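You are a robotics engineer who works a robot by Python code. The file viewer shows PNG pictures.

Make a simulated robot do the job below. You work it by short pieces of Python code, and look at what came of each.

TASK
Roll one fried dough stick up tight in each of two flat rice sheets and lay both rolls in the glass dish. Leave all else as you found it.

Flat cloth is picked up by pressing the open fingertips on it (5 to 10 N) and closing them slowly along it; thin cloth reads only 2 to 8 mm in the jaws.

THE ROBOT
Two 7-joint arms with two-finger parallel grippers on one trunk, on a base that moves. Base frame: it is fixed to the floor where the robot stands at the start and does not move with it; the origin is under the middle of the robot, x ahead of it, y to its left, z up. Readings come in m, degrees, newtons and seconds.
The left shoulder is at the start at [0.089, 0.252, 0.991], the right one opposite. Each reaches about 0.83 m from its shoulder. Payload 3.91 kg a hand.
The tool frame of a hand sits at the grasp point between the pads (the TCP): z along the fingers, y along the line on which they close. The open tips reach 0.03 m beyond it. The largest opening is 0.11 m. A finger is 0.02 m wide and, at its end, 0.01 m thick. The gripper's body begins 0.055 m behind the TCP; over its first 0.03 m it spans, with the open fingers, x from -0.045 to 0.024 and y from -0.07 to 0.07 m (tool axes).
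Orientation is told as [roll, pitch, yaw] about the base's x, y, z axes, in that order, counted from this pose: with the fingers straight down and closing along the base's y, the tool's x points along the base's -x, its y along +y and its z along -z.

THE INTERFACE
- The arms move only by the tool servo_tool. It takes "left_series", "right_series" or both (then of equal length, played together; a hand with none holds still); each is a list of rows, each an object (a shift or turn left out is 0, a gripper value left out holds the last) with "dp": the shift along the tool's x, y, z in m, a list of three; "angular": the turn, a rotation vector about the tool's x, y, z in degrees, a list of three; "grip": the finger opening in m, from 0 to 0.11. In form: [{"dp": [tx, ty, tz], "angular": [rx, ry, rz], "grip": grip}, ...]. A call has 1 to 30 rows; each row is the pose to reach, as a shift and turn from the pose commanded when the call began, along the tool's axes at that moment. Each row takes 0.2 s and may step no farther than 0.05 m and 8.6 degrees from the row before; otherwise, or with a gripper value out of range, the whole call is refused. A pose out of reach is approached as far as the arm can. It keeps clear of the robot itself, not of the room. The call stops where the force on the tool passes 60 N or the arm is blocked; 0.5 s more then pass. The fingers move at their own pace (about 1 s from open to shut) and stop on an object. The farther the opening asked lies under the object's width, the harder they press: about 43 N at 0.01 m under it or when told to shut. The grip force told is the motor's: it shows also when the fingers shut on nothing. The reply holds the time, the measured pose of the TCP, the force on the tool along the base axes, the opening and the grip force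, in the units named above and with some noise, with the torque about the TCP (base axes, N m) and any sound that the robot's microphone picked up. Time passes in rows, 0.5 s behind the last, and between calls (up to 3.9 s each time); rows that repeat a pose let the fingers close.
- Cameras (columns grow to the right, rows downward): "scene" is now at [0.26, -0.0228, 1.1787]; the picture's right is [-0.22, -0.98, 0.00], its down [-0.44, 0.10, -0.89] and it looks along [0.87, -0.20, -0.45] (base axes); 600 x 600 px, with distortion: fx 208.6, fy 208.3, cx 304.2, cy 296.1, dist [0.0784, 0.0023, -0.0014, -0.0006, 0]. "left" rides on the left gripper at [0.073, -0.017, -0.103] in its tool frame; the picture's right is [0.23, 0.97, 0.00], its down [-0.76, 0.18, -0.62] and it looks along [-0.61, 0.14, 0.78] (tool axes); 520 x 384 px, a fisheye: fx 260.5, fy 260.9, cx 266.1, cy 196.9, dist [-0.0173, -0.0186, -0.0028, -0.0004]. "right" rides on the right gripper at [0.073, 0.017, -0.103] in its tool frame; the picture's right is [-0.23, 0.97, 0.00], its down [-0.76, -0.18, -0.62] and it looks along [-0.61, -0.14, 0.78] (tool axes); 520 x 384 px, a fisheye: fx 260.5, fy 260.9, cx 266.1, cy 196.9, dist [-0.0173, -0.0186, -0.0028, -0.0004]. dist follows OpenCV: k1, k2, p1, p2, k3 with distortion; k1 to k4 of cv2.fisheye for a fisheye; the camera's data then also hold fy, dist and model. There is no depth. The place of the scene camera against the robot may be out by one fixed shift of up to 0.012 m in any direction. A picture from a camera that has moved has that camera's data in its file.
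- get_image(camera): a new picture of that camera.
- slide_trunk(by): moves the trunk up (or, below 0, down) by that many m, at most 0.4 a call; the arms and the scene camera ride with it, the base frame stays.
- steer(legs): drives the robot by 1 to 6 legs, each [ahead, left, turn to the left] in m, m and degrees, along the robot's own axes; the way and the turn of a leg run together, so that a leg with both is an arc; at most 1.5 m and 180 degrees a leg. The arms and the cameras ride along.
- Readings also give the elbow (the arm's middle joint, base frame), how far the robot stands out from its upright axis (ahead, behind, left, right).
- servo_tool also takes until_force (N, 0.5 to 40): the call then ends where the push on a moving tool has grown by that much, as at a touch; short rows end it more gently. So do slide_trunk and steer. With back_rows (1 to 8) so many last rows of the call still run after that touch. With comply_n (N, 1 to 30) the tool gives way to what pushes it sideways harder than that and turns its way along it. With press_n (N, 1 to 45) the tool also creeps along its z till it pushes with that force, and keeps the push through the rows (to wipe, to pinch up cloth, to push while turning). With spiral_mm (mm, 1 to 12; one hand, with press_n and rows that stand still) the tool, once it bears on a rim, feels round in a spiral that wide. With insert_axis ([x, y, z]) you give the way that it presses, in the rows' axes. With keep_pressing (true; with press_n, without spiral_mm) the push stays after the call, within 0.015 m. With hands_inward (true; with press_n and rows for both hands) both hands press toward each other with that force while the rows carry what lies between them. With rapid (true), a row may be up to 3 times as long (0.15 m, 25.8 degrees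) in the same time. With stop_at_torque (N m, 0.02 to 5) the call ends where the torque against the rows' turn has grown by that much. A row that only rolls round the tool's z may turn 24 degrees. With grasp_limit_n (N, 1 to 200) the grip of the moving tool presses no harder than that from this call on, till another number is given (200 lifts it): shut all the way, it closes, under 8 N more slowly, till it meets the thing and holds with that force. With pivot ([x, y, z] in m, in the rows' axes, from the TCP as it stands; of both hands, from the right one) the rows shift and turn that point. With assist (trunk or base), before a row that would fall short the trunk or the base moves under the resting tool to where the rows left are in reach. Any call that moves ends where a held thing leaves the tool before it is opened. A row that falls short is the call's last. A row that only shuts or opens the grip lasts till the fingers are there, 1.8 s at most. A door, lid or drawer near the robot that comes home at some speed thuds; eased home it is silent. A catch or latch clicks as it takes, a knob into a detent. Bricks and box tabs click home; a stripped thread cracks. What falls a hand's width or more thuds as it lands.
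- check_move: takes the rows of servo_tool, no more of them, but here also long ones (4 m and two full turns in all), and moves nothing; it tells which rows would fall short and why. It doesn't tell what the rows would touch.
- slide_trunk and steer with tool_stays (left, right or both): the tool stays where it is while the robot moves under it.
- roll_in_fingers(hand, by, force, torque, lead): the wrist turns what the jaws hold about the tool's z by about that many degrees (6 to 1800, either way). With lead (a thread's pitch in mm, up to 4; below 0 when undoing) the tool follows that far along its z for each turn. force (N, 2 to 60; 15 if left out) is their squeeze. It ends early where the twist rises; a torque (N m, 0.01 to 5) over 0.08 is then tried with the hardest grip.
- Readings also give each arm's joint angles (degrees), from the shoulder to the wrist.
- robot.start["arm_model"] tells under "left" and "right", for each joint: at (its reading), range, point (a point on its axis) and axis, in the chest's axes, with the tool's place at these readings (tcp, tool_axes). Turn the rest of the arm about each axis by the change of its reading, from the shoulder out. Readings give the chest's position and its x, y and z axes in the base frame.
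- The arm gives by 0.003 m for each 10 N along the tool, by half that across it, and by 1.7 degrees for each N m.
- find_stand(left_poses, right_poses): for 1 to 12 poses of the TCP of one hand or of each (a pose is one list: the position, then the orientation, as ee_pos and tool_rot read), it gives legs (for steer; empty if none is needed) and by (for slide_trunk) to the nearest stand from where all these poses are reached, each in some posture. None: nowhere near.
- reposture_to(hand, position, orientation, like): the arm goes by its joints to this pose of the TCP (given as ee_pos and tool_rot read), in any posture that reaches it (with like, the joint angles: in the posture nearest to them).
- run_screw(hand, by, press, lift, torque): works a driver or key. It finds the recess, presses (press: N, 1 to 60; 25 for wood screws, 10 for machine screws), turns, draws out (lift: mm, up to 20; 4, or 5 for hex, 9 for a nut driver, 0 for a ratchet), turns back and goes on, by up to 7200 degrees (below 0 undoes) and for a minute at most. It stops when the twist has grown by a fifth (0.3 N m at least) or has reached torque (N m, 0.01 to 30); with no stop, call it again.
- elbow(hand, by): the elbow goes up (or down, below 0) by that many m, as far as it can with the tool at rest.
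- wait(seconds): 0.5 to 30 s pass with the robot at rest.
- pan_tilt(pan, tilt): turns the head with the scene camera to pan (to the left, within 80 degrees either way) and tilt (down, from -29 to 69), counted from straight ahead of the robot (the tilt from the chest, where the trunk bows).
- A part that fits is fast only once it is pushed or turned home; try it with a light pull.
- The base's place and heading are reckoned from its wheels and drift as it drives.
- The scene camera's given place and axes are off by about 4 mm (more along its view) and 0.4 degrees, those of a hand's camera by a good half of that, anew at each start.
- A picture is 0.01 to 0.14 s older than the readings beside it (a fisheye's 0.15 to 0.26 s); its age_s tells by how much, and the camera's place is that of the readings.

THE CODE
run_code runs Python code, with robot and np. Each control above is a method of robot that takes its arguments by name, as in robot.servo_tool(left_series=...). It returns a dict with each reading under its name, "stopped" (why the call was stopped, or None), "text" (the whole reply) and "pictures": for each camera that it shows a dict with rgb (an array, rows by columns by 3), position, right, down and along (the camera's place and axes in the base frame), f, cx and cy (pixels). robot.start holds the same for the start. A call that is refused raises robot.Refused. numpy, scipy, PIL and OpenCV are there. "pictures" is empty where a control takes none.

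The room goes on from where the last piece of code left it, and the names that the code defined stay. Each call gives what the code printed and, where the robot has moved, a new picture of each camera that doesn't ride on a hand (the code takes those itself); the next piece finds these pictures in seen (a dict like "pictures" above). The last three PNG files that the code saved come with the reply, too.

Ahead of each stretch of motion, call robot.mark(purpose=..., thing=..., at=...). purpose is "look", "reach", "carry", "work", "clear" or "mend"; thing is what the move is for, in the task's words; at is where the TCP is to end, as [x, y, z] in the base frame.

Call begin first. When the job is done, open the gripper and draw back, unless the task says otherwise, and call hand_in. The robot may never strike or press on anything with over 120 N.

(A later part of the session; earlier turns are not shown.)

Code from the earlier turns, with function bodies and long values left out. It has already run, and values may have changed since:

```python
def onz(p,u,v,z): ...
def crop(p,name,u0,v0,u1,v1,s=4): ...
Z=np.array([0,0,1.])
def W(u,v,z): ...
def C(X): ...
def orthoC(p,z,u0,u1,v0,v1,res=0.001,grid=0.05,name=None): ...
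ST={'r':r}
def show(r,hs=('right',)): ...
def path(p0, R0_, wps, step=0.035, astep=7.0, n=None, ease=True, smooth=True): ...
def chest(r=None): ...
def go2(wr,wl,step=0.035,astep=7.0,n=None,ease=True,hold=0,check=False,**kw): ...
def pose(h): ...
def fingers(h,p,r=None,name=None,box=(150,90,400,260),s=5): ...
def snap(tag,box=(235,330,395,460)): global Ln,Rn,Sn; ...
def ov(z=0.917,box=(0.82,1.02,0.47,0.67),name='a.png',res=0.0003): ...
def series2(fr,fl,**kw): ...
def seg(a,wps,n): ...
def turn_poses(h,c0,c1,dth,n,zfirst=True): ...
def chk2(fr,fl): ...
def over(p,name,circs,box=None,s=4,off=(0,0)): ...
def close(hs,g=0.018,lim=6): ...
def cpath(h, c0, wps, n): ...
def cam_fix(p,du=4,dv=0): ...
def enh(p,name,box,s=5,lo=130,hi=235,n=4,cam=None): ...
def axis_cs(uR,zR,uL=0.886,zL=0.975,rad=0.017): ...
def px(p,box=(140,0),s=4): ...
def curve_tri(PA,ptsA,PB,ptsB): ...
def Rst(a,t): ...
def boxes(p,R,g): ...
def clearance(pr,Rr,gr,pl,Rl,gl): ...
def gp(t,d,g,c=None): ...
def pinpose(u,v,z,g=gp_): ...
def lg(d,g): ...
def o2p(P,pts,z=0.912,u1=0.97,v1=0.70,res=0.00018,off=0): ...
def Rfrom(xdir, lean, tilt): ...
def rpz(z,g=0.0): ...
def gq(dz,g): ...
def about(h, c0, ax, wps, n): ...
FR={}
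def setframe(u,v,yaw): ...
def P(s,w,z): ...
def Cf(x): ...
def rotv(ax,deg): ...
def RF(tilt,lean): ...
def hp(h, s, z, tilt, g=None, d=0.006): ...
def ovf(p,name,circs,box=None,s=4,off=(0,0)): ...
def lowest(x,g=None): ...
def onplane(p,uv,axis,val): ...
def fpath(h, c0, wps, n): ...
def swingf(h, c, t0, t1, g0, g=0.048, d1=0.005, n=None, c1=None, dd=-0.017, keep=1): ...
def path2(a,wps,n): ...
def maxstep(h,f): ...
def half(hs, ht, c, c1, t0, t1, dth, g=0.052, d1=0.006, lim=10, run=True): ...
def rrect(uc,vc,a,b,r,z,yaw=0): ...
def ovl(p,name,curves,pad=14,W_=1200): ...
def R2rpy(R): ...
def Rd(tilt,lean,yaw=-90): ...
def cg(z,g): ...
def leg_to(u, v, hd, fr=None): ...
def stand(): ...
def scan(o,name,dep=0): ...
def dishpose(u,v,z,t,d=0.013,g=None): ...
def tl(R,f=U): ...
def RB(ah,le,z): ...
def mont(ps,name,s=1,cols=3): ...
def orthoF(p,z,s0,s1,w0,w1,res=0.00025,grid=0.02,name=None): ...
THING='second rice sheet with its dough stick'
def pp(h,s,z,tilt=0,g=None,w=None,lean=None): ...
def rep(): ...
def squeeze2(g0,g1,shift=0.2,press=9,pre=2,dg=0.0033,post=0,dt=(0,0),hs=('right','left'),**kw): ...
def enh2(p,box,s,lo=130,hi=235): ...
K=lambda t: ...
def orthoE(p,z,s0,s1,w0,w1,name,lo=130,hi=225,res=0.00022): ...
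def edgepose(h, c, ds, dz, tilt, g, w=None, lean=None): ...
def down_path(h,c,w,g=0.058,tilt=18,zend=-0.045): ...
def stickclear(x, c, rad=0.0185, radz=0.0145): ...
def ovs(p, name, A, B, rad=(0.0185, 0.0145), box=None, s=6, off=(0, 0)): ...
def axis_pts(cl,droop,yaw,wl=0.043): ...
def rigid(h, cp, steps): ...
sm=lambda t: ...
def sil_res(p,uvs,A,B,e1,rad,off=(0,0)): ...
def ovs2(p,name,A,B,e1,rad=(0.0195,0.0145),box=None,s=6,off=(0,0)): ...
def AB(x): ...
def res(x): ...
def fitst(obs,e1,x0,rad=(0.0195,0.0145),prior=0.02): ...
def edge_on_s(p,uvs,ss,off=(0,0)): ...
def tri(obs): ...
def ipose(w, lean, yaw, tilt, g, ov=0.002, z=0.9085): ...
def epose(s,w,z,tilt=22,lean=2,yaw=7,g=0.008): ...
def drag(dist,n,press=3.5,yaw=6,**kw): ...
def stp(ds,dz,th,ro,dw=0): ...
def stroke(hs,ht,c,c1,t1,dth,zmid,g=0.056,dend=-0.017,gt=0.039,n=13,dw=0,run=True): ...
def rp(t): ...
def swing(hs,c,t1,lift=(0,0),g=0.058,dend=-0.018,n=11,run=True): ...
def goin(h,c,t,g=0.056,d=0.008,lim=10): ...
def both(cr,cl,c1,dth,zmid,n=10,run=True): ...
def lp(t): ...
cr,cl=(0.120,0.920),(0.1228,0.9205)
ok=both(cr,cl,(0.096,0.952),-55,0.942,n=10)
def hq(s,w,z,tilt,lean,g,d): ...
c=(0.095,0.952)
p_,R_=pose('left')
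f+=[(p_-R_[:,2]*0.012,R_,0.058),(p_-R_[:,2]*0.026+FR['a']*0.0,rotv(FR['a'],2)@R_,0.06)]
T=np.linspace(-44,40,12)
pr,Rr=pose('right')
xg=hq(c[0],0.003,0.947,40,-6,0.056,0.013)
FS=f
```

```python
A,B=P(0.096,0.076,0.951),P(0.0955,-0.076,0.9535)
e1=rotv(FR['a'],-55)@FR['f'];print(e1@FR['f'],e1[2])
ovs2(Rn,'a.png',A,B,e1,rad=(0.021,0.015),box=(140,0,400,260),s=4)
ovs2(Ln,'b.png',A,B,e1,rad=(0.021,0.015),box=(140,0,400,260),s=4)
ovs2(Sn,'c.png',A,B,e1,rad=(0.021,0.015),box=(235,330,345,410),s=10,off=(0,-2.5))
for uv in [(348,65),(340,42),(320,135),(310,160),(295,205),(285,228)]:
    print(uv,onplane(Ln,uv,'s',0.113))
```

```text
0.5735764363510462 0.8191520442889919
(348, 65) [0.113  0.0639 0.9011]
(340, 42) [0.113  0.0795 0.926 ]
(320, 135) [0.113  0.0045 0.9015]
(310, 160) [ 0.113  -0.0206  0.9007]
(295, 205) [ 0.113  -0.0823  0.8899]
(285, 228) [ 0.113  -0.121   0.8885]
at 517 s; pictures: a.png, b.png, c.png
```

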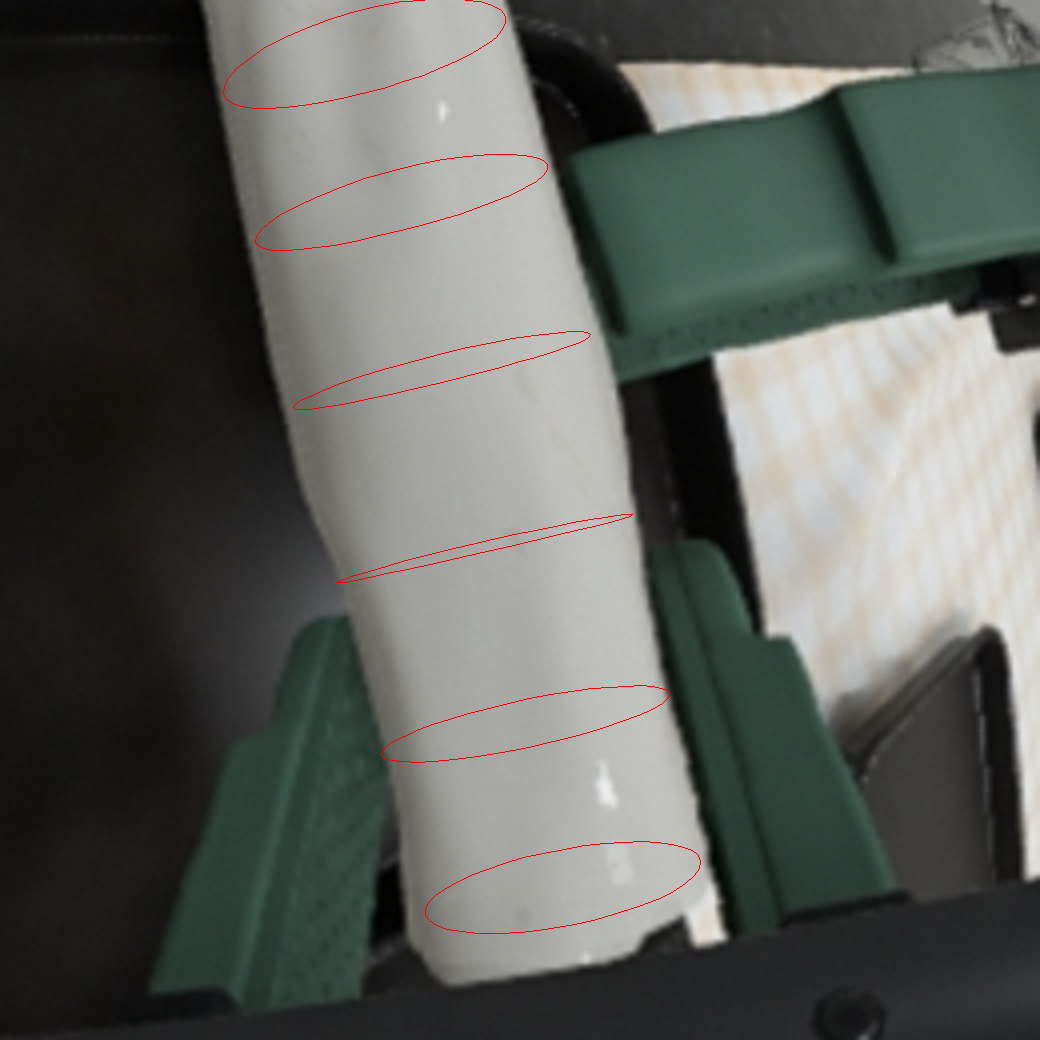

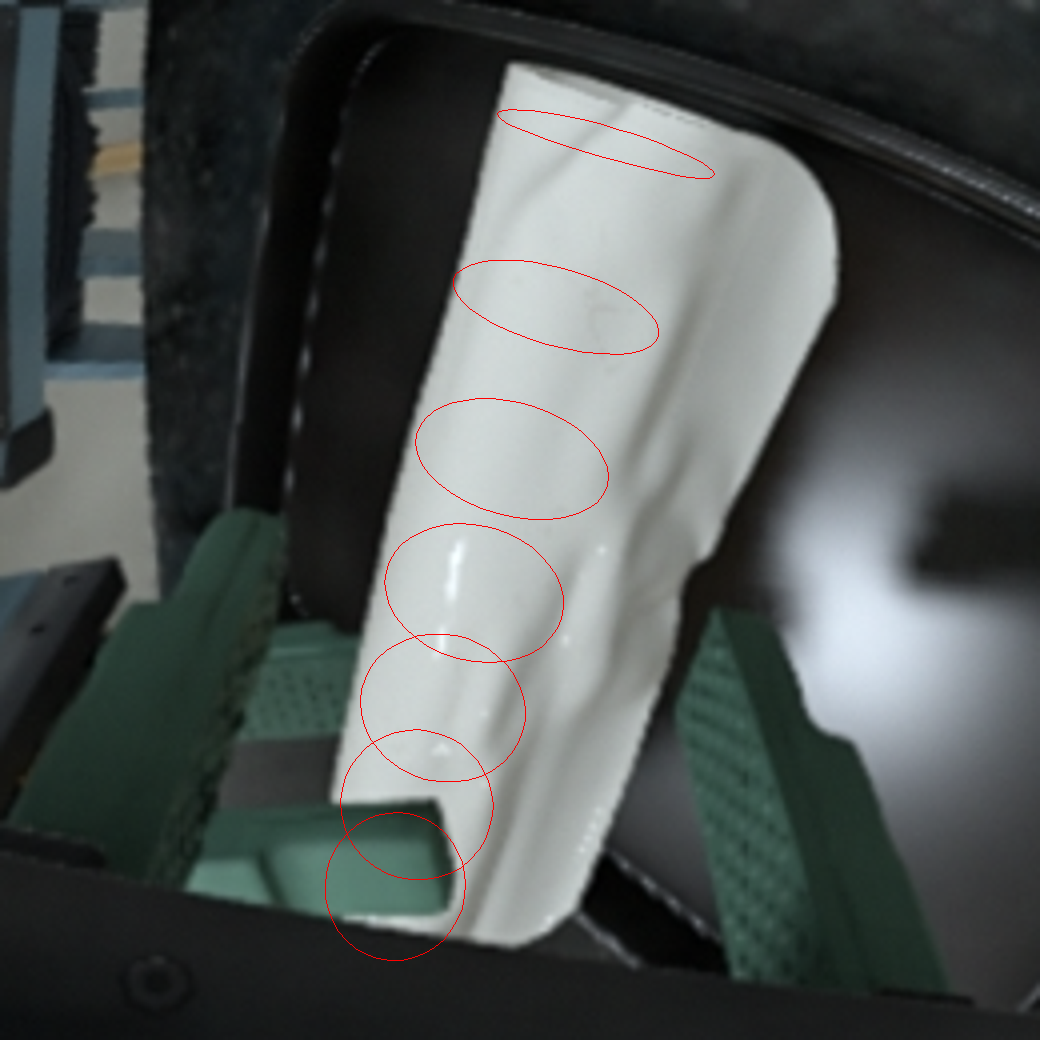

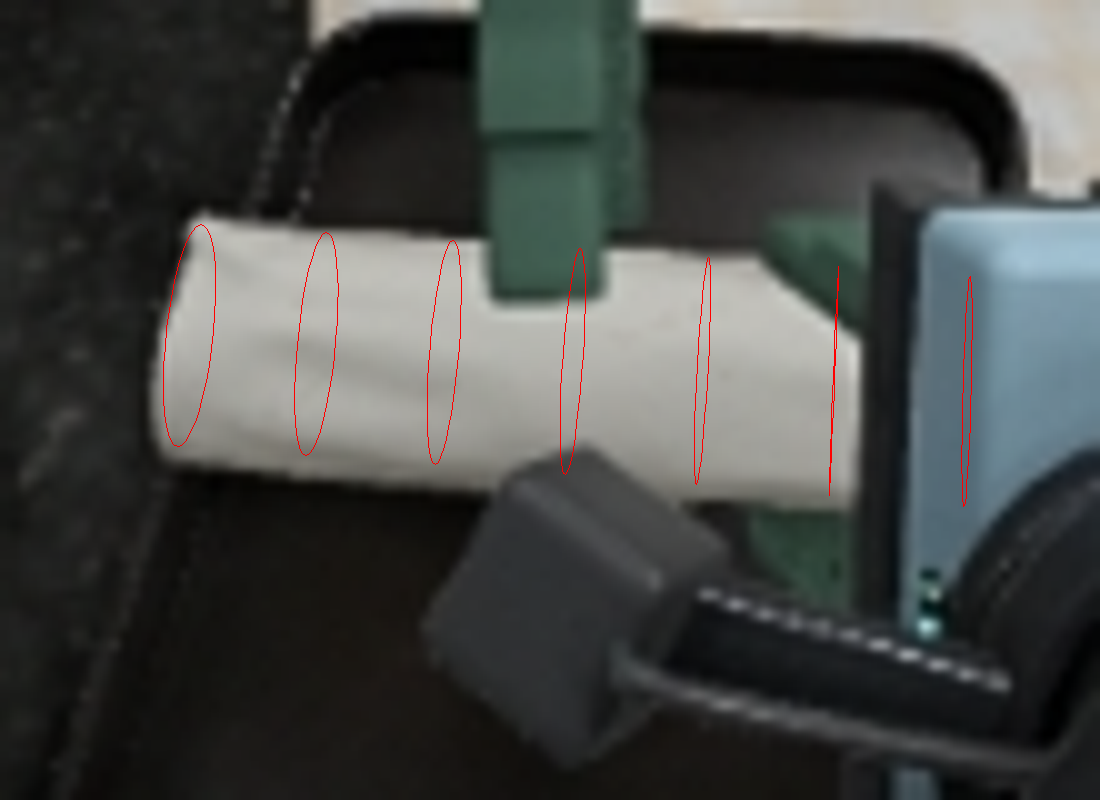

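```python
c=(0.0966,0.9514)
xs=[hq(c[0],0.002,c[1],40,-5,0.078,d) for d in (-0.024,-0.017,-0.007,0.004,0.012)]
f=xs+[(xs[-1][0],xs[-1][1],0.010)]
pr,Rr=pose('right')
print([lowest(x,0.078) for x in f],min(clearance(pr,Rr,0.04,x[0],x[1],0.078)[0] for x in f))
if chk2(None,f):
    robot.mark(purpose='reach',thing=THING+' (middle of the roll, for the last turn and the carry)',at=f[-1][0].tolist())
    series2(None,f,grasp_limit_n=10);rep();snap('m4')
```

```text
[(0.9376, 0.9881), (0.9323, 0.9827), (0.9246, 0.975), (0.9162, 0.9666), (0.91, 0.9605), (0.91, 0.9605)] 0.0196
every row is in reach
t 521.9 stop=None
 right uvz [1.1    0.8026 0.9656] rot [53.8, 12.7, -164.5] F(uvz) [ 0.3  1.5 -0.6] T [-0.07  0.08  0.01] gap 0.0406 gf 8.2 q [144.2, 17.4, -122.9, 135.2, -148.2, 70.7, 44.6]
 left uvz [1.1436 0.7627 0.9666] rot [-40.1, -3.7, -178.0] F(uvz) [ 0.5 -1.  -0.4] T [-0.01  0.02  0.04] gap 0.0298 gf 8.6 q [127.3, 4.4, -109.7, 59.3, 140.0, -103.0, -41.6]
  | left joints allow a turn about the tool's z of: [140.0, -220.0]
  | stops so far: 1
right tip [ 0.1016 -0.04    0.9483] (-52, 21, 0) F [-1.5 -0.  -0.6] T [-0.06 -0.08  0.01] gap 0.0406 gf 8.2
left tip [ 0.0891 -0.0016  0.9437] (40, -5, 0) F [ 0.9  0.7 -0.4] T [-0.02 -0.01  0.04] gap 0.0298 gf 8.6
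at 522 s; pictures: scene, a.png, b.png, c.png
```

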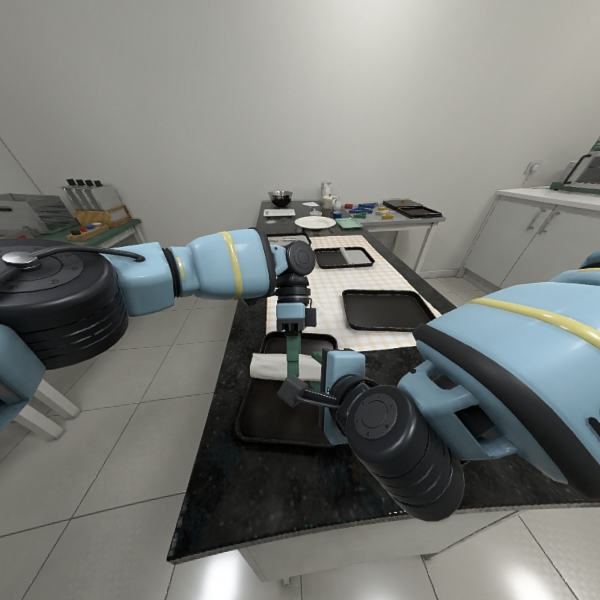

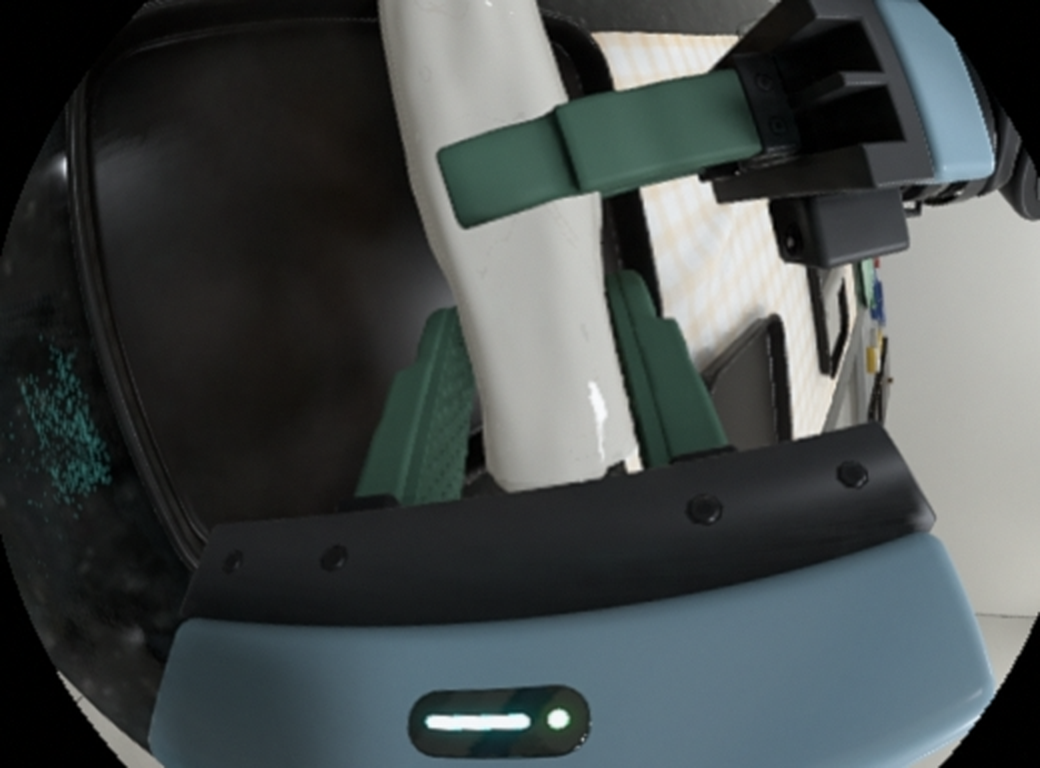

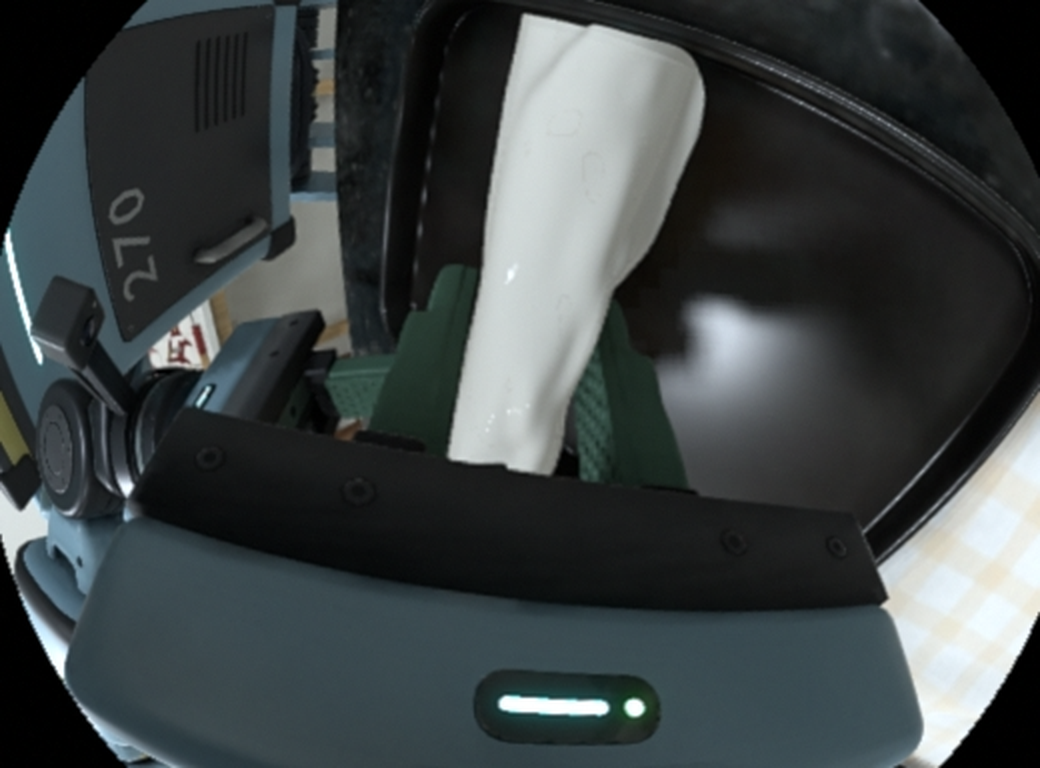

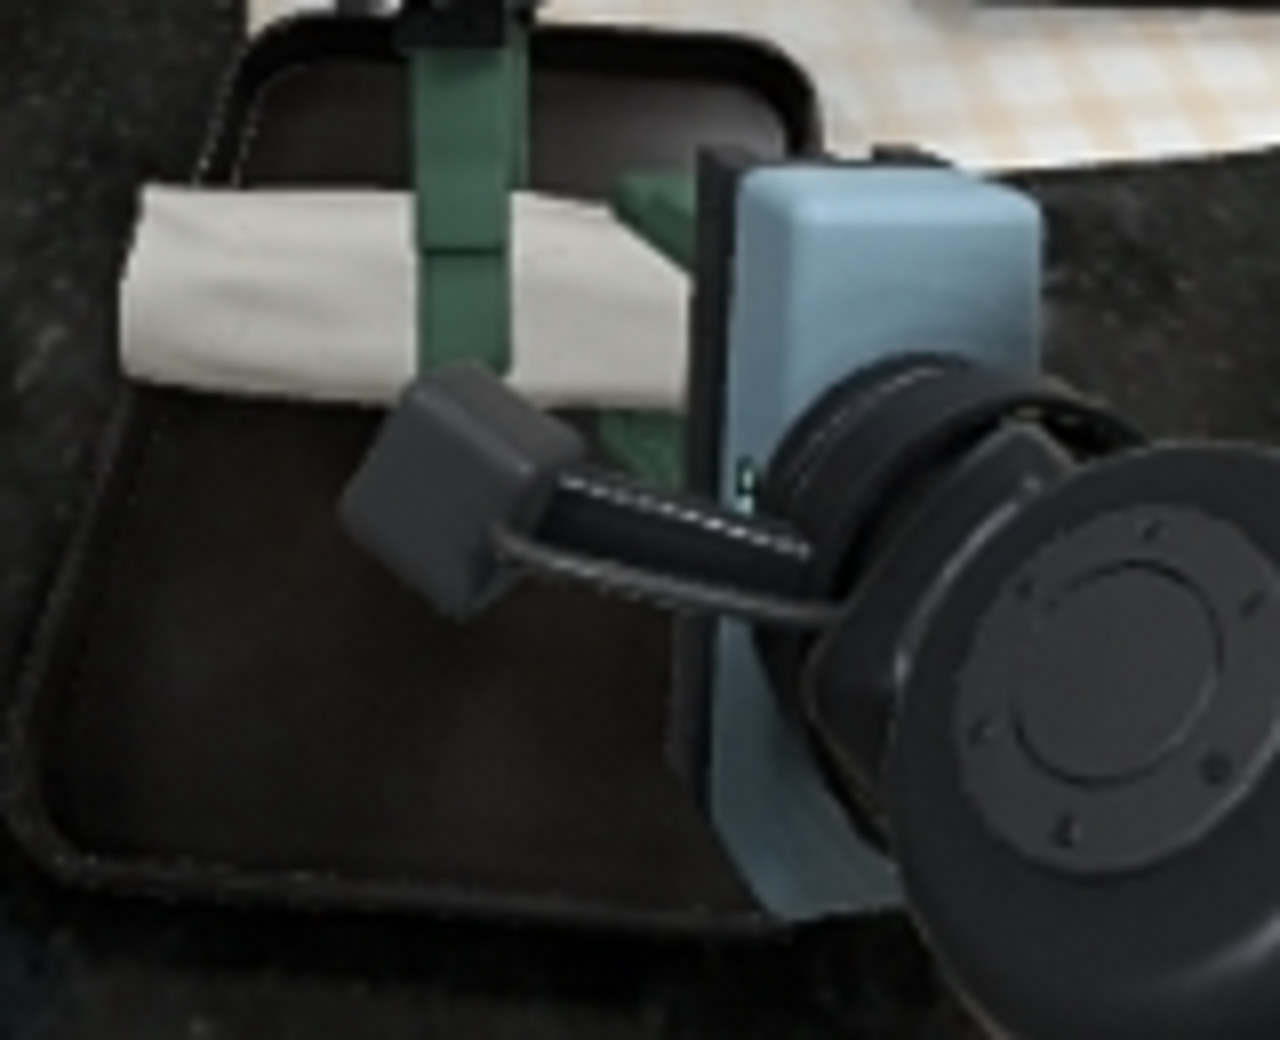

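```python
print(ST['r']['text']);print(stand());print(FR)
```

```text
time: 521.9
left_ee_pos: [0.9566, 0.9871, 0.9666]
left_tool_rot: [-40.1, -3.7, -178.0]
left_wrist_force: [0.7, -0.9, -0.4]
left_ft_torque: [-0.01, 0.02, 0.04]
left_finger_gap: 0.0298
left_grip_force: 8.6
left_joint angles: [127.3, 4.4, -109.7, 59.3, 140.0, -103.0, -41.6]
left_elbow: [1.1729, 1.0915, 1.1614]
right_ee_pos: [0.9056, 1.0169, 0.9656]
right_tool_rot: [53.8, 12.7, -164.5]
right_wrist_force: [0.0, 1.5, -0.6]
right_ft_torque: [-0.08, 0.06, 0.01]
right_finger_gap: 0.0406
right_grip_force: 8.2
right_joint angles: [144.2, 17.4, -122.9, 135.2, -148.2, 70.7, 44.6]
right_elbow: [0.596, 1.0819, 1.2468]
left joints allow a turn about the tool's z of: [140.0, -220.0]
trunk travel left (down, up): [-0.386, 0.128]
robot x, y, heading: [0.8974, 1.47, -85.7]
stands out: [0.673, 0.297, 0.328, 0.405]
chest position: [0.9002, 1.421, 1.1295]
chest axes: [[0.0648, -0.8787, -0.4729], [0.9973, 0.0735, 0.0], [0.0348, -0.4716, 0.8811]]
head pan, tilt: [0.1, 35.1]
stops so far: 1
(np.float64(1.1878), np.float64(1.2472), np.float64(-97.9))
{'o': array([0.95773748, 1.09543305, 0.        ]), 'f': array([-0.01919744, -0.99981571, -0.        ]), 'a': array([ 0.99981571, -0.01919744,  0.        ])}
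at 522 s; pictures: none, as the robot has not moved
```

```python
S=Sn
for uv in [(57,437),(76,416),(167,295),(117,299)]:
    print(uv,C(onz(S,*uv,0.0)) if True else None)
orthoC(S,0.0,1.0,3.0,-1.2,1.6,res=0.003,grid=0.2,name='a.png');crop(S,'b.png',0,160,300,600,3)
```

```text
(57, 437) [2.3513 0.2862 0.    ]
(76, 416) [2.3395 0.1881 0.    ]
(167, 295) [ 2.3379 -1.0251  0.    ]
(117, 299) [ 2.7745 -1.0122  0.    ]
at 522 s; pictures: a.png, b.png
```

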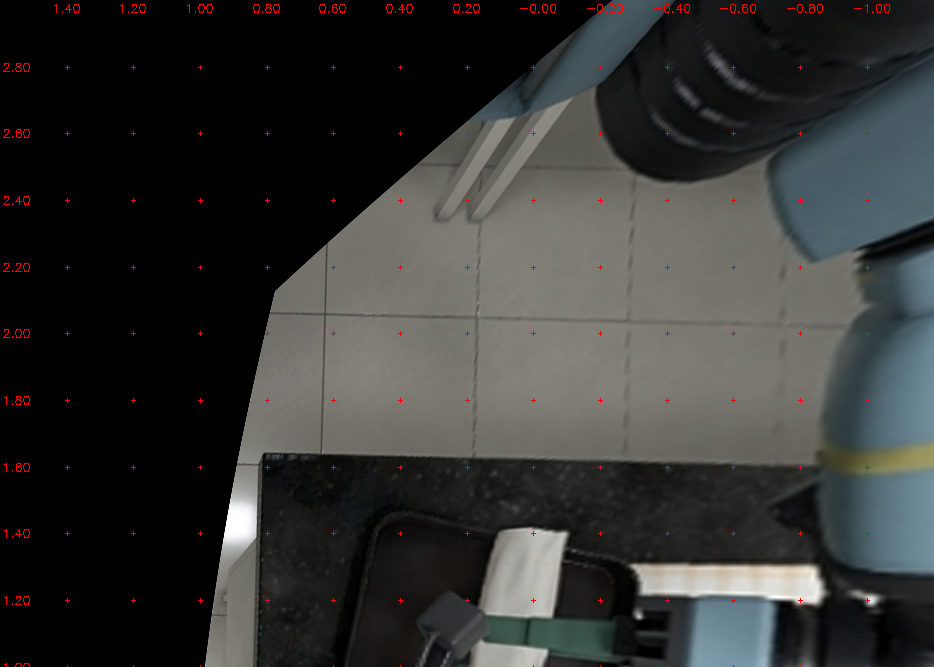

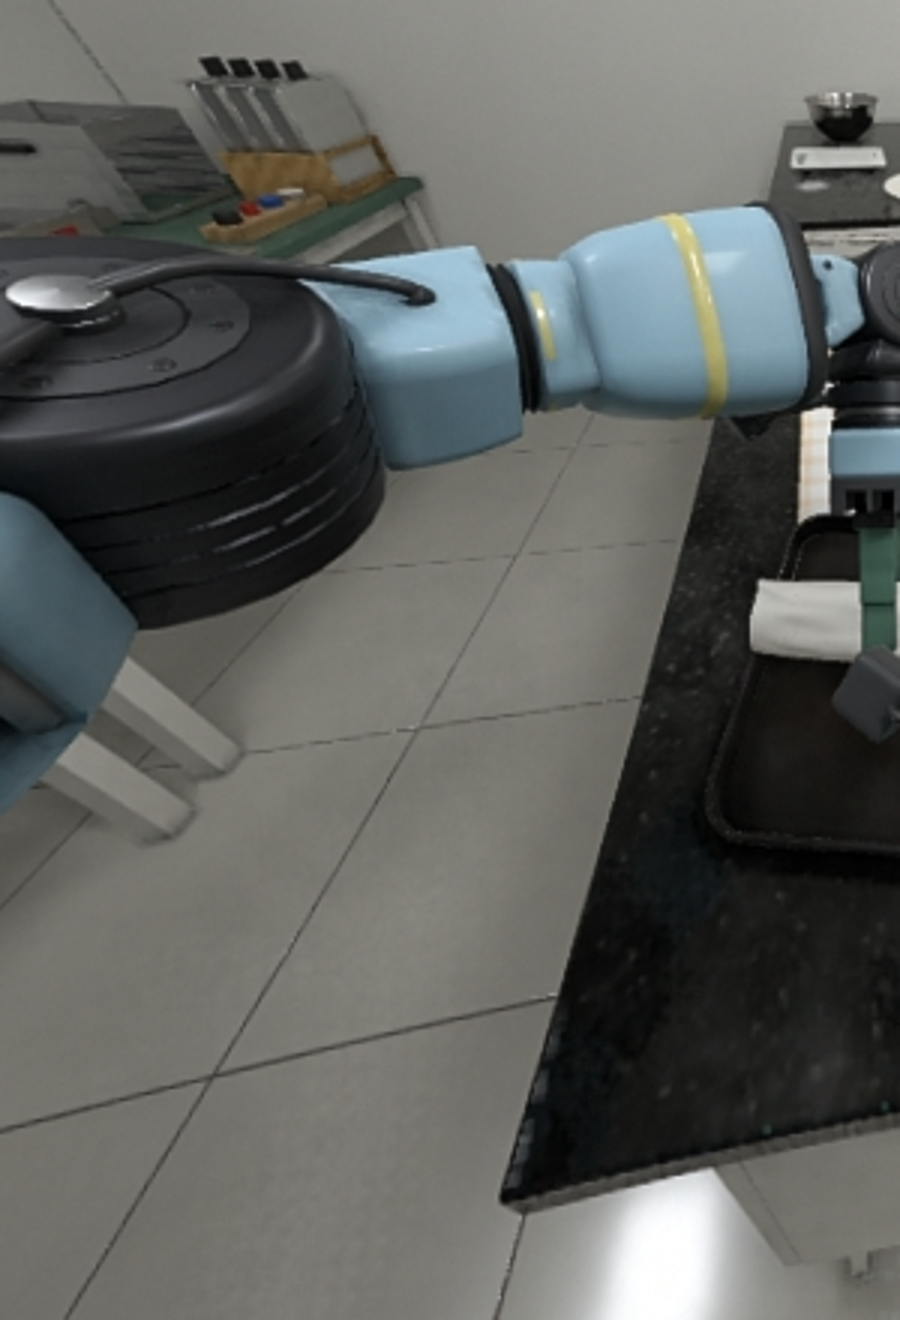

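```python
pr,Rr=pose('right');pl,Rl=pose('left')
yawfix=rotv(Z,5.4)
Rcl=yawfix@RF(-6,-5);Rcr=yawfix@RF(-22,10)
pcl=RB(0.475,0.12,1.055);pcr=RB(0.37,-0.21,1.08)
fr=[(pr,Rr,0.058),(pr-Rr[:,2]*0.012,Rr,0.058)]
fr+=path(fr[-1][0],Rr,[(pr-Rr[:,2]*0.036,Rr,0.058),(pr-Rr[:,2]*0.06-FR['a']*0.03+Z*0.015,rotv(FR['a'],6)@Rr,0.058),(pcr,Rcr,0.058)],n=11,ease=False)
c0=pl+Rl[:,2]*0.018
fl=[(pl,Rl)]*4+path(pl,Rl,[(pl+Z*0.035+FR['a']*0.02-FR['f']*0.006,rotv(FR['a'],-16)@Rl),(pcl,Rcl)],n=9,ease=True)
print(len(fr),len(fl),maxstep('right',fr),maxstep('left',fl))
for a,b in zip(fr,fl): print(Cf(a[0]+0.03*a[1][:,2]),Cf(b[0]+0.03*b[1][:,2]),tl(b[1],FR['f']),clearance(a[0],a[1],0.058,b[0],b[1],0.03),lowest(a))
chk2(fr,fl)
```

```text
13 13 [0.022 3.443] [0.02  6.935]
[ 0.1016 -0.04    0.9483] [ 0.0891 -0.0016  0.9437] (40, -5, 0) (np.float64(0.0189), 0, 0) (0.9154, 0.9323)
[ 0.0928 -0.0442  0.9552] [ 0.0891 -0.0016  0.9437] (40, -5, 0) (np.float64(0.0243), 3, 6) (0.9223, 0.9392)
[ 0.0769 -0.0515  0.9673] [ 0.0891 -0.0016  0.9437] (40, -5, 0) (np.float64(0.0308), 3, 6) (0.9344, 0.9513)
[ 0.0662 -0.0634  0.9787] [ 0.0891 -0.0016  0.9437] (40, -5, 0) (np.float64(0.035), 4, 0) (0.9466, 0.9661)
[ 0.059  -0.0809  0.9898] [0.0893 0.0017 0.9507] (37, -5, 0) (np.float64(0.0475), 4, 0) (0.9587, 0.9812)
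[ 0.053  -0.0984  0.9993] [0.0896 0.0066 0.9591] (32, -5, 0) (np.float64(0.0659), 4, 0) (0.9695, 0.996)
[ 0.0472 -0.1162  1.0081] [0.0899 0.0141 0.9694] (27, -5, 0) (np.float64(0.0885), 4, 0) (0.9799, 1.0117)
[ 0.0417 -0.1345  1.0166] [0.0905 0.0249 0.9809] (20, -5, 1) (np.float64(0.1153), 4, 0) (0.9902, 1.0271)
[ 0.0369 -0.1534  1.0248] [0.091  0.039  0.9929] (13, -5, 2) (np.float64(0.1252), 2, 0) (1.0003, 1.0422)
[ 0.0327 -0.173   1.0326] [0.0913 0.0549 1.004 ] (7, -5, 3) (np.float64(0.1444), 2, 0) (1.01, 1.0568)
[ 0.0293 -0.1932  1.0398] [0.0915 0.0701 1.013 ] (1, -5, 4) (np.float64(0.1694), 2, 0) (1.0193, 1.0708)
[ 0.0267 -0.214   1.0465] [0.0916 0.083  1.0199] (-3, -5, 5) (np.float64(0.1951), 2, 1) (1.0281, 1.0842)
[ 0.0253 -0.2355  1.0526] [0.0916 0.0944 1.0253] (-6, -4, 5) (np.float64(0.2217), 2, 1) (1.0364, 1.0968)
right hand would fall short: row 5, 6, 7, 8, 9, 10, 11, 12, 13 (row 5: joint 4 at its end (1 is at the shoulder); short by 0.014 m and 1.0 degrees; another posture of the arm reaches the last pose; with assist the robot looks for a place from which the rows are in reach)
at 522 s; pictures: scene
```

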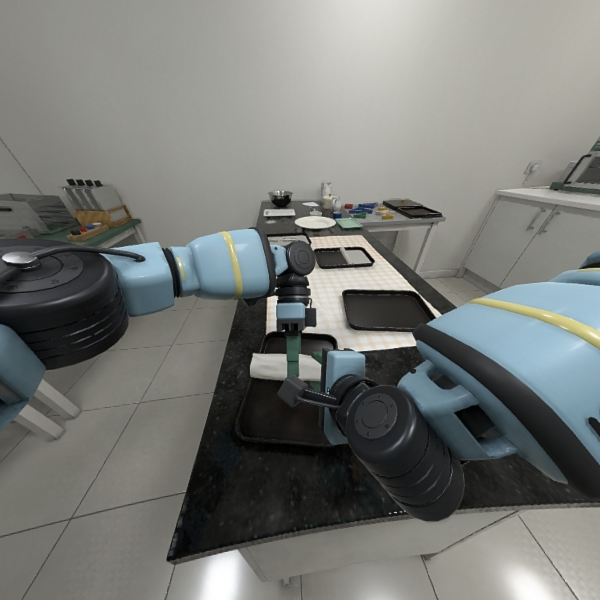

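```python
Rcr=yawfix@RF(-6,12);pcr=RB(0.44,-0.19,1.05)
fr=[(pr,Rr,0.058),(pr-Rr[:,2]*0.012,Rr,0.058)]
p2=pr-Rr[:,2]*0.032
fr+=path(fr[-1][0],Rr,[(p2,rotv(FR['a'],2)@Rr,0.058),(p2-FR['a']*0.03+Z*0.022+FR['f']*0.002,rotv(FR['a'],14)@Rr,0.058),(pcr,Rcr,0.058)],n=11,ease=False)
print(len(fr),len(fl),maxstep('right',fr),maxstep('left',fl))
for a,b in zip(fr,fl): print(Cf(a[0]+0.03*a[1][:,2]),tl(a[1],FR['f']),Cf(b[0]+0.03*b[1][:,2]),clearance(a[0],a[1],0.058,b[0],b[1],0.03)[0],stickclear(a,(0.096,0.952),0.021,0.021))
ok=chk2(fr,fl)
```

```text
13 13 [0.021 4.453] [0.02  6.935]
[ 0.1016 -0.04    0.9483] (-52, 21, 0) [ 0.0891 -0.0016  0.9437] 0.0189 0.0074
[ 0.0928 -0.0442  0.9552] (-52, 21, 0) [ 0.0891 -0.0016  0.9437] 0.0243 0.0075
[ 0.0771 -0.052   0.9669] (-50, 21, 0) [ 0.0891 -0.0016  0.9437] 0.0312 0.0137
[ 0.075  -0.0612  0.9744] (-45, 21, 0) [ 0.0891 -0.0016  0.9437] 0.0304 0.018
[ 0.075  -0.0736  0.9805] (-41, 21, 0) [0.0893 0.0017 0.9507] 0.0393 0.0203
[ 0.0754 -0.0868  0.9862] (-36, 20, 0) [0.0896 0.0066 0.9591] 0.0544 0.0274
[ 0.0759 -0.101   0.9916] (-31, 19, 2) [0.0899 0.0141 0.9694] 0.0648 0.1568
[ 0.0766 -0.1162  0.997 ] (-27, 18, 2) [0.0905 0.0249 0.9809] 0.0628 0.1655
[ 0.0776 -0.1324  1.0023] (-22, 17, 3) [0.091  0.039  0.9929] 0.0809 0.1736
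[ 0.0788 -0.1498  1.0073] (-18, 16, 4) [0.0913 0.0549 1.004 ] 0.1088 9.0
[ 0.0805 -0.1683  1.0121] (-14, 15, 5) [0.0915 0.0701 1.013 ] 0.1391 9.0
[ 0.0825 -0.1879  1.0167] (-9, 14, 5) [0.0916 0.083  1.0199] 0.1693 9.0
[ 0.085  -0.2088  1.0208] (-5, 13, 5) [0.0916 0.0944 1.0253] 0.1992 9.0
every row is in reach
at 522 s; pictures: scene
```

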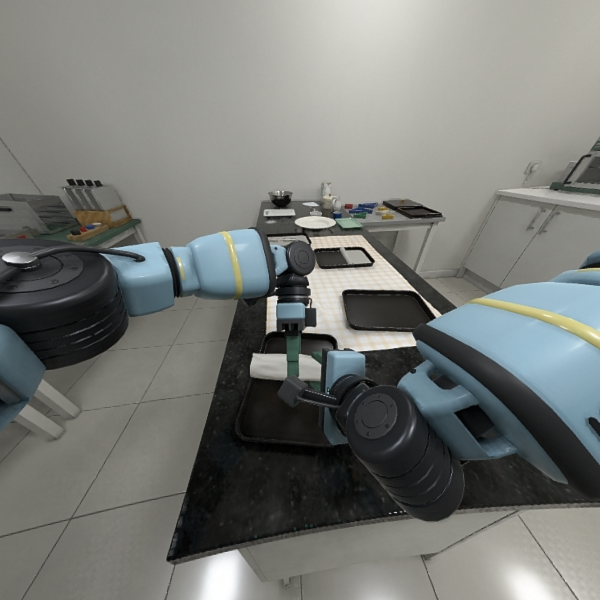

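```python
robot.mark(purpose='carry',thing='second roll to the glass dish (last turn and lift)',at=pcl.tolist())
series2(fr,fl);rep();snap('m5',(190,300,350,430))
```

```text
t 525.2 stop=None
 right uvz [0.9396 0.8379 1.0503] rot [5.8, 12.2, -174.5] F(uvz) [-0.6 -1.3 -0.3] T [ 0.03 -0.02  0.04] gap 0.0582 gf 0.1 q [150.8, 51.3, -108.8, 119.9, -68.7, 73.3, -26.1]
 left uvz [1.2447 0.758  1.0535] rot [5.8, -5.1, -176.4] F(uvz) [ 0.9 -0.4 -0.3] T [-0.02 -0.04 -0.05] gap 0.0288 gf 10.5 q [150.8, 33.9, -110.3, 108.6, 112.0, -74.4, -21.8]
  | left joints allow a turn about the tool's z of: [150.0, -200.0]
  | right joints allow a turn about the tool's z of: [200.0, -150.0]
  | stops so far: 1
right tip [ 0.0844 -0.2083  1.0211] (-4, 13, 5) F [ 1.4 -0.3 -0.3] T [0.01 0.03 0.04] gap 0.0582 gf 0.1
left tip [0.0929 0.098  1.0238] (-6, -5, 5) F [ 0.2  1.  -0.3] T [ 0.04 -0.01 -0.05] gap 0.0288 gf 10.5
at 525 s; pictures: scene, a.png, b.png, c.png
```

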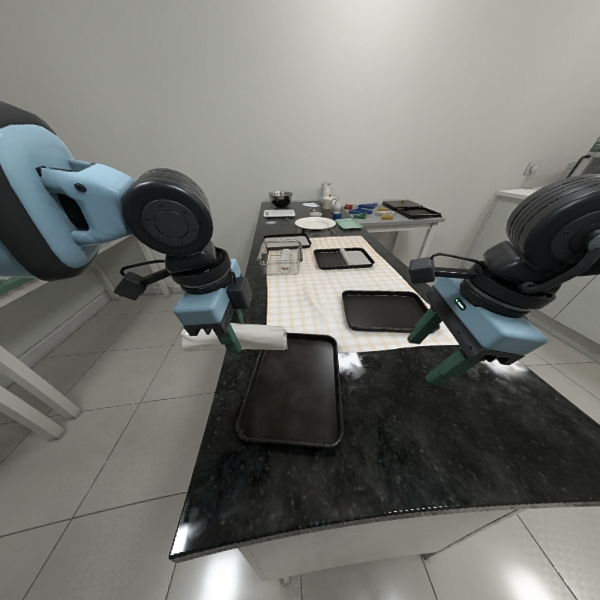

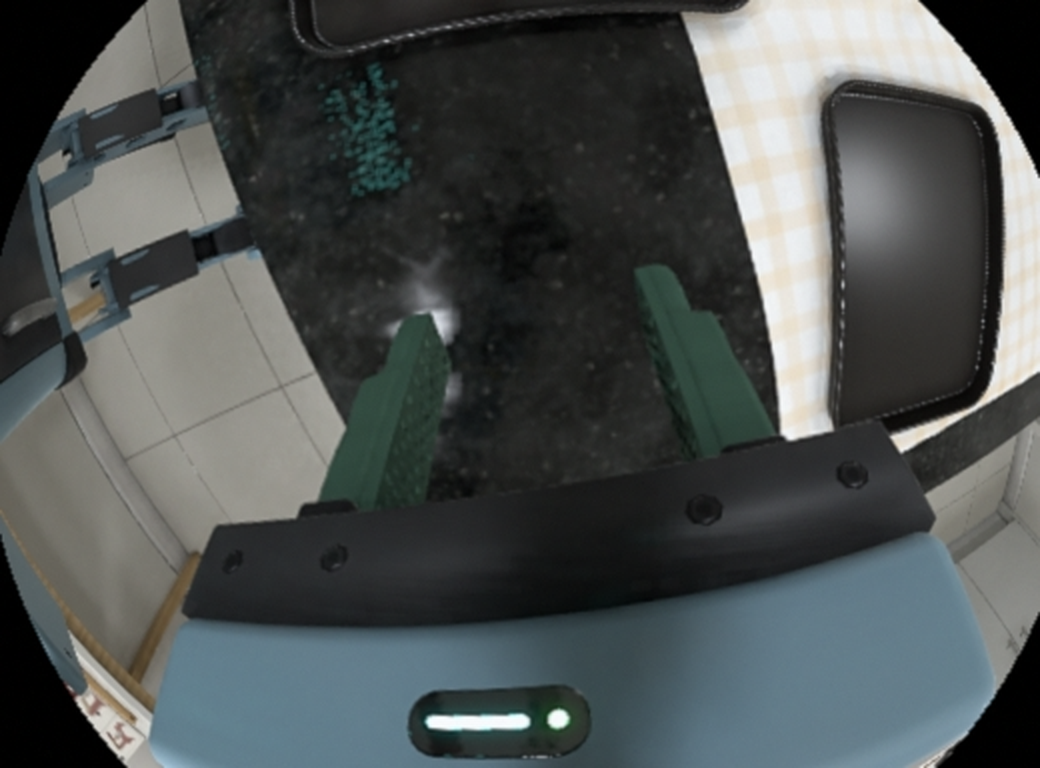

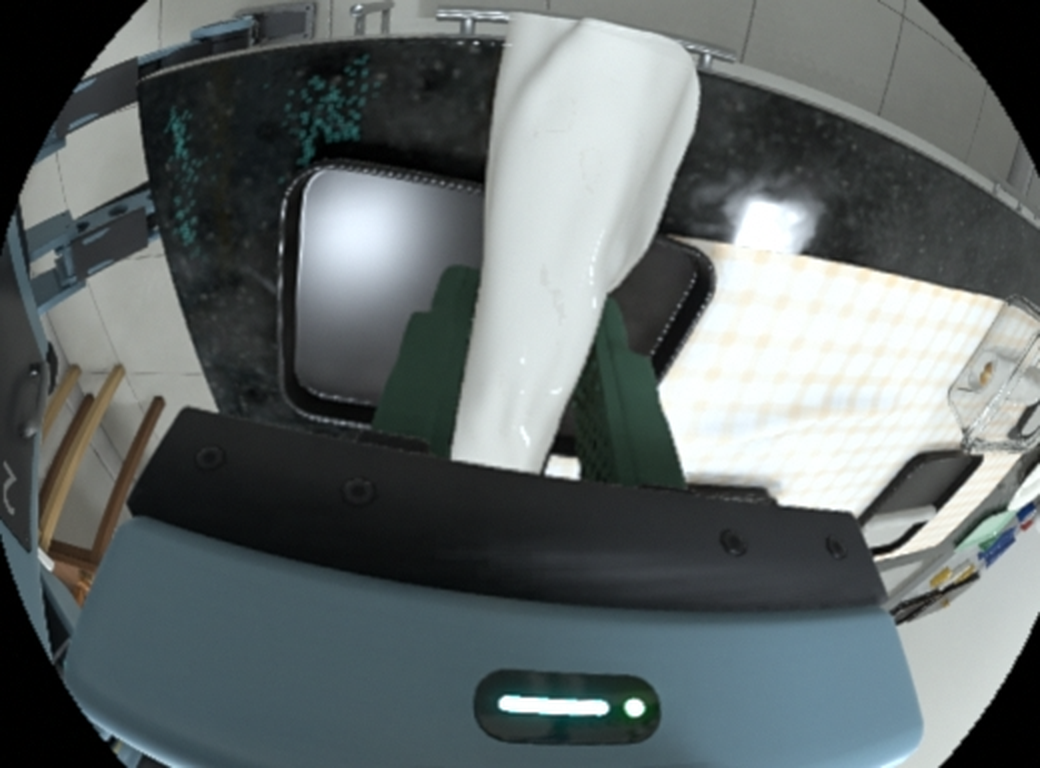

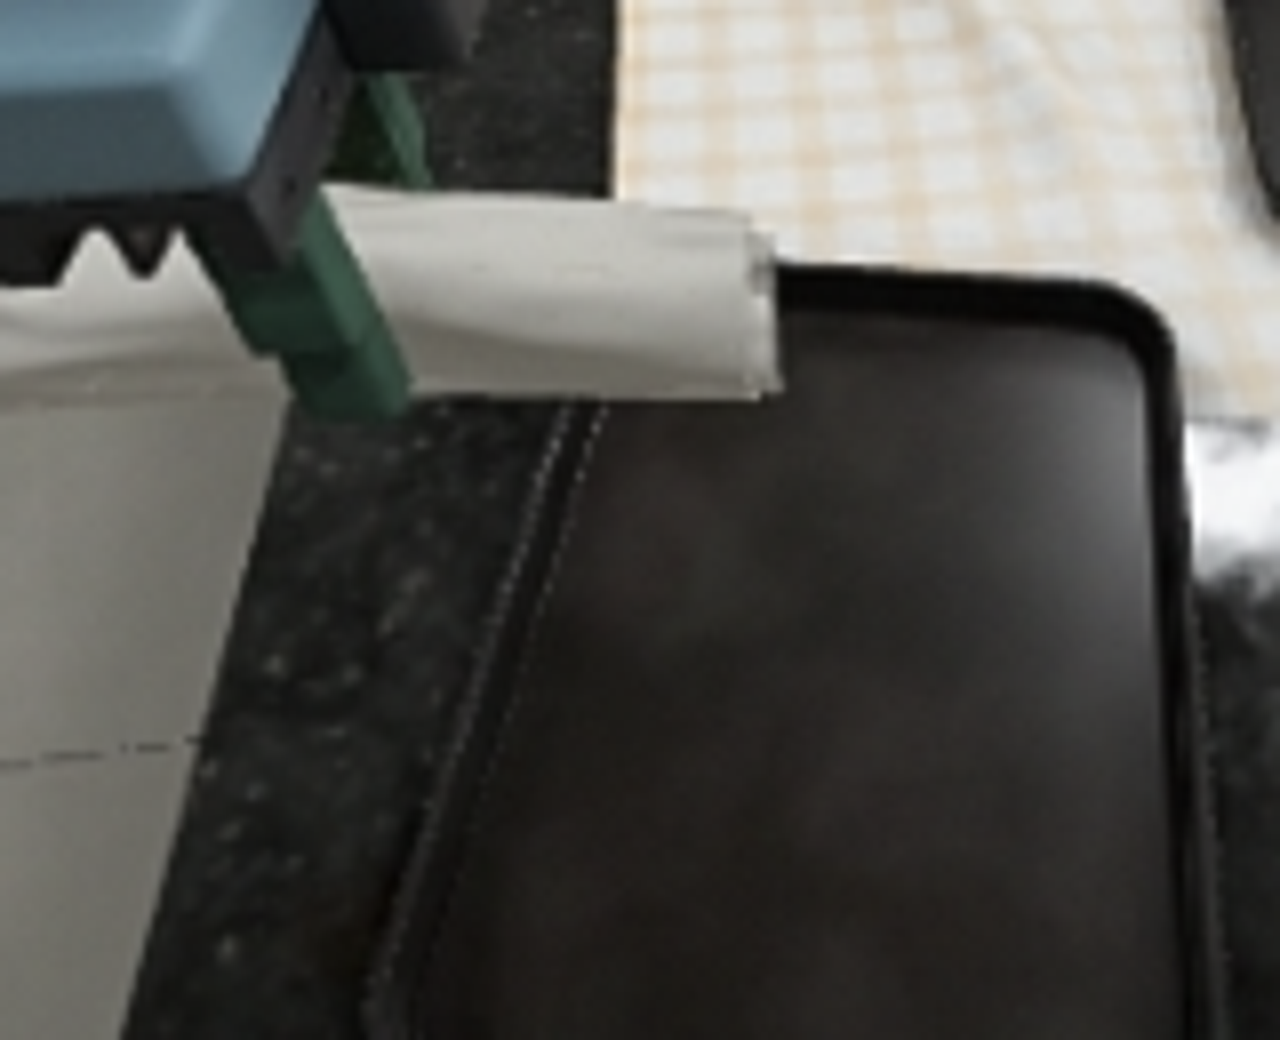

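```python
S1=(1.72,1.22,-152);S2=(1.677,0.2925,-184)
legs=[leg_to(*S1),leg_to(*S2,fr=S1)];print(legs)
robot.mark(purpose='carry',thing='second roll to the glass dish',at=W(1.19,0.206,1.055).tolist())
r=robot.steer(legs=legs);ST['r']=r;show(r,('right','left'));print(stand(),r['stands out'] if 'stands out' in r else '')
snap('m6',(170,280,370,440))
```

```text
[[-0.2933, 0.4691, -54.1], [0.238, 0.9101, -32.0]]
t 570.6 stop=None
 right uvz [1.2194 0.5091 1.051 ] rot [6.0, 12.0, 95.8] F(uvz) [-0.5 -0.5  0.3] T [-0.03  0.01  0.  ] gap 0.0582 gf 0.1 q [150.8, 51.3, -108.8, 119.9, -68.8, 73.3, -26.0]
 left uvz [1.1428 0.2034 1.0531] rot [5.7, -5.2, 93.9] F(uvz) [-0.3 -0.  -1.4] T [ 0.04 -0.03 -0.01] gap 0.0286 gf 10.3 q [150.9, 34.0, -110.3, 108.6, 112.0, -74.4, -21.8]
  | stops so far: 1
  | cut short: leg 1
(np.float64(1.6301), np.float64(0.2614), np.float64(-187.8)) [0.527, 0.295, 0.487, 0.565]
at 571 s; pictures: scene, a.png, b.png, c.png
```

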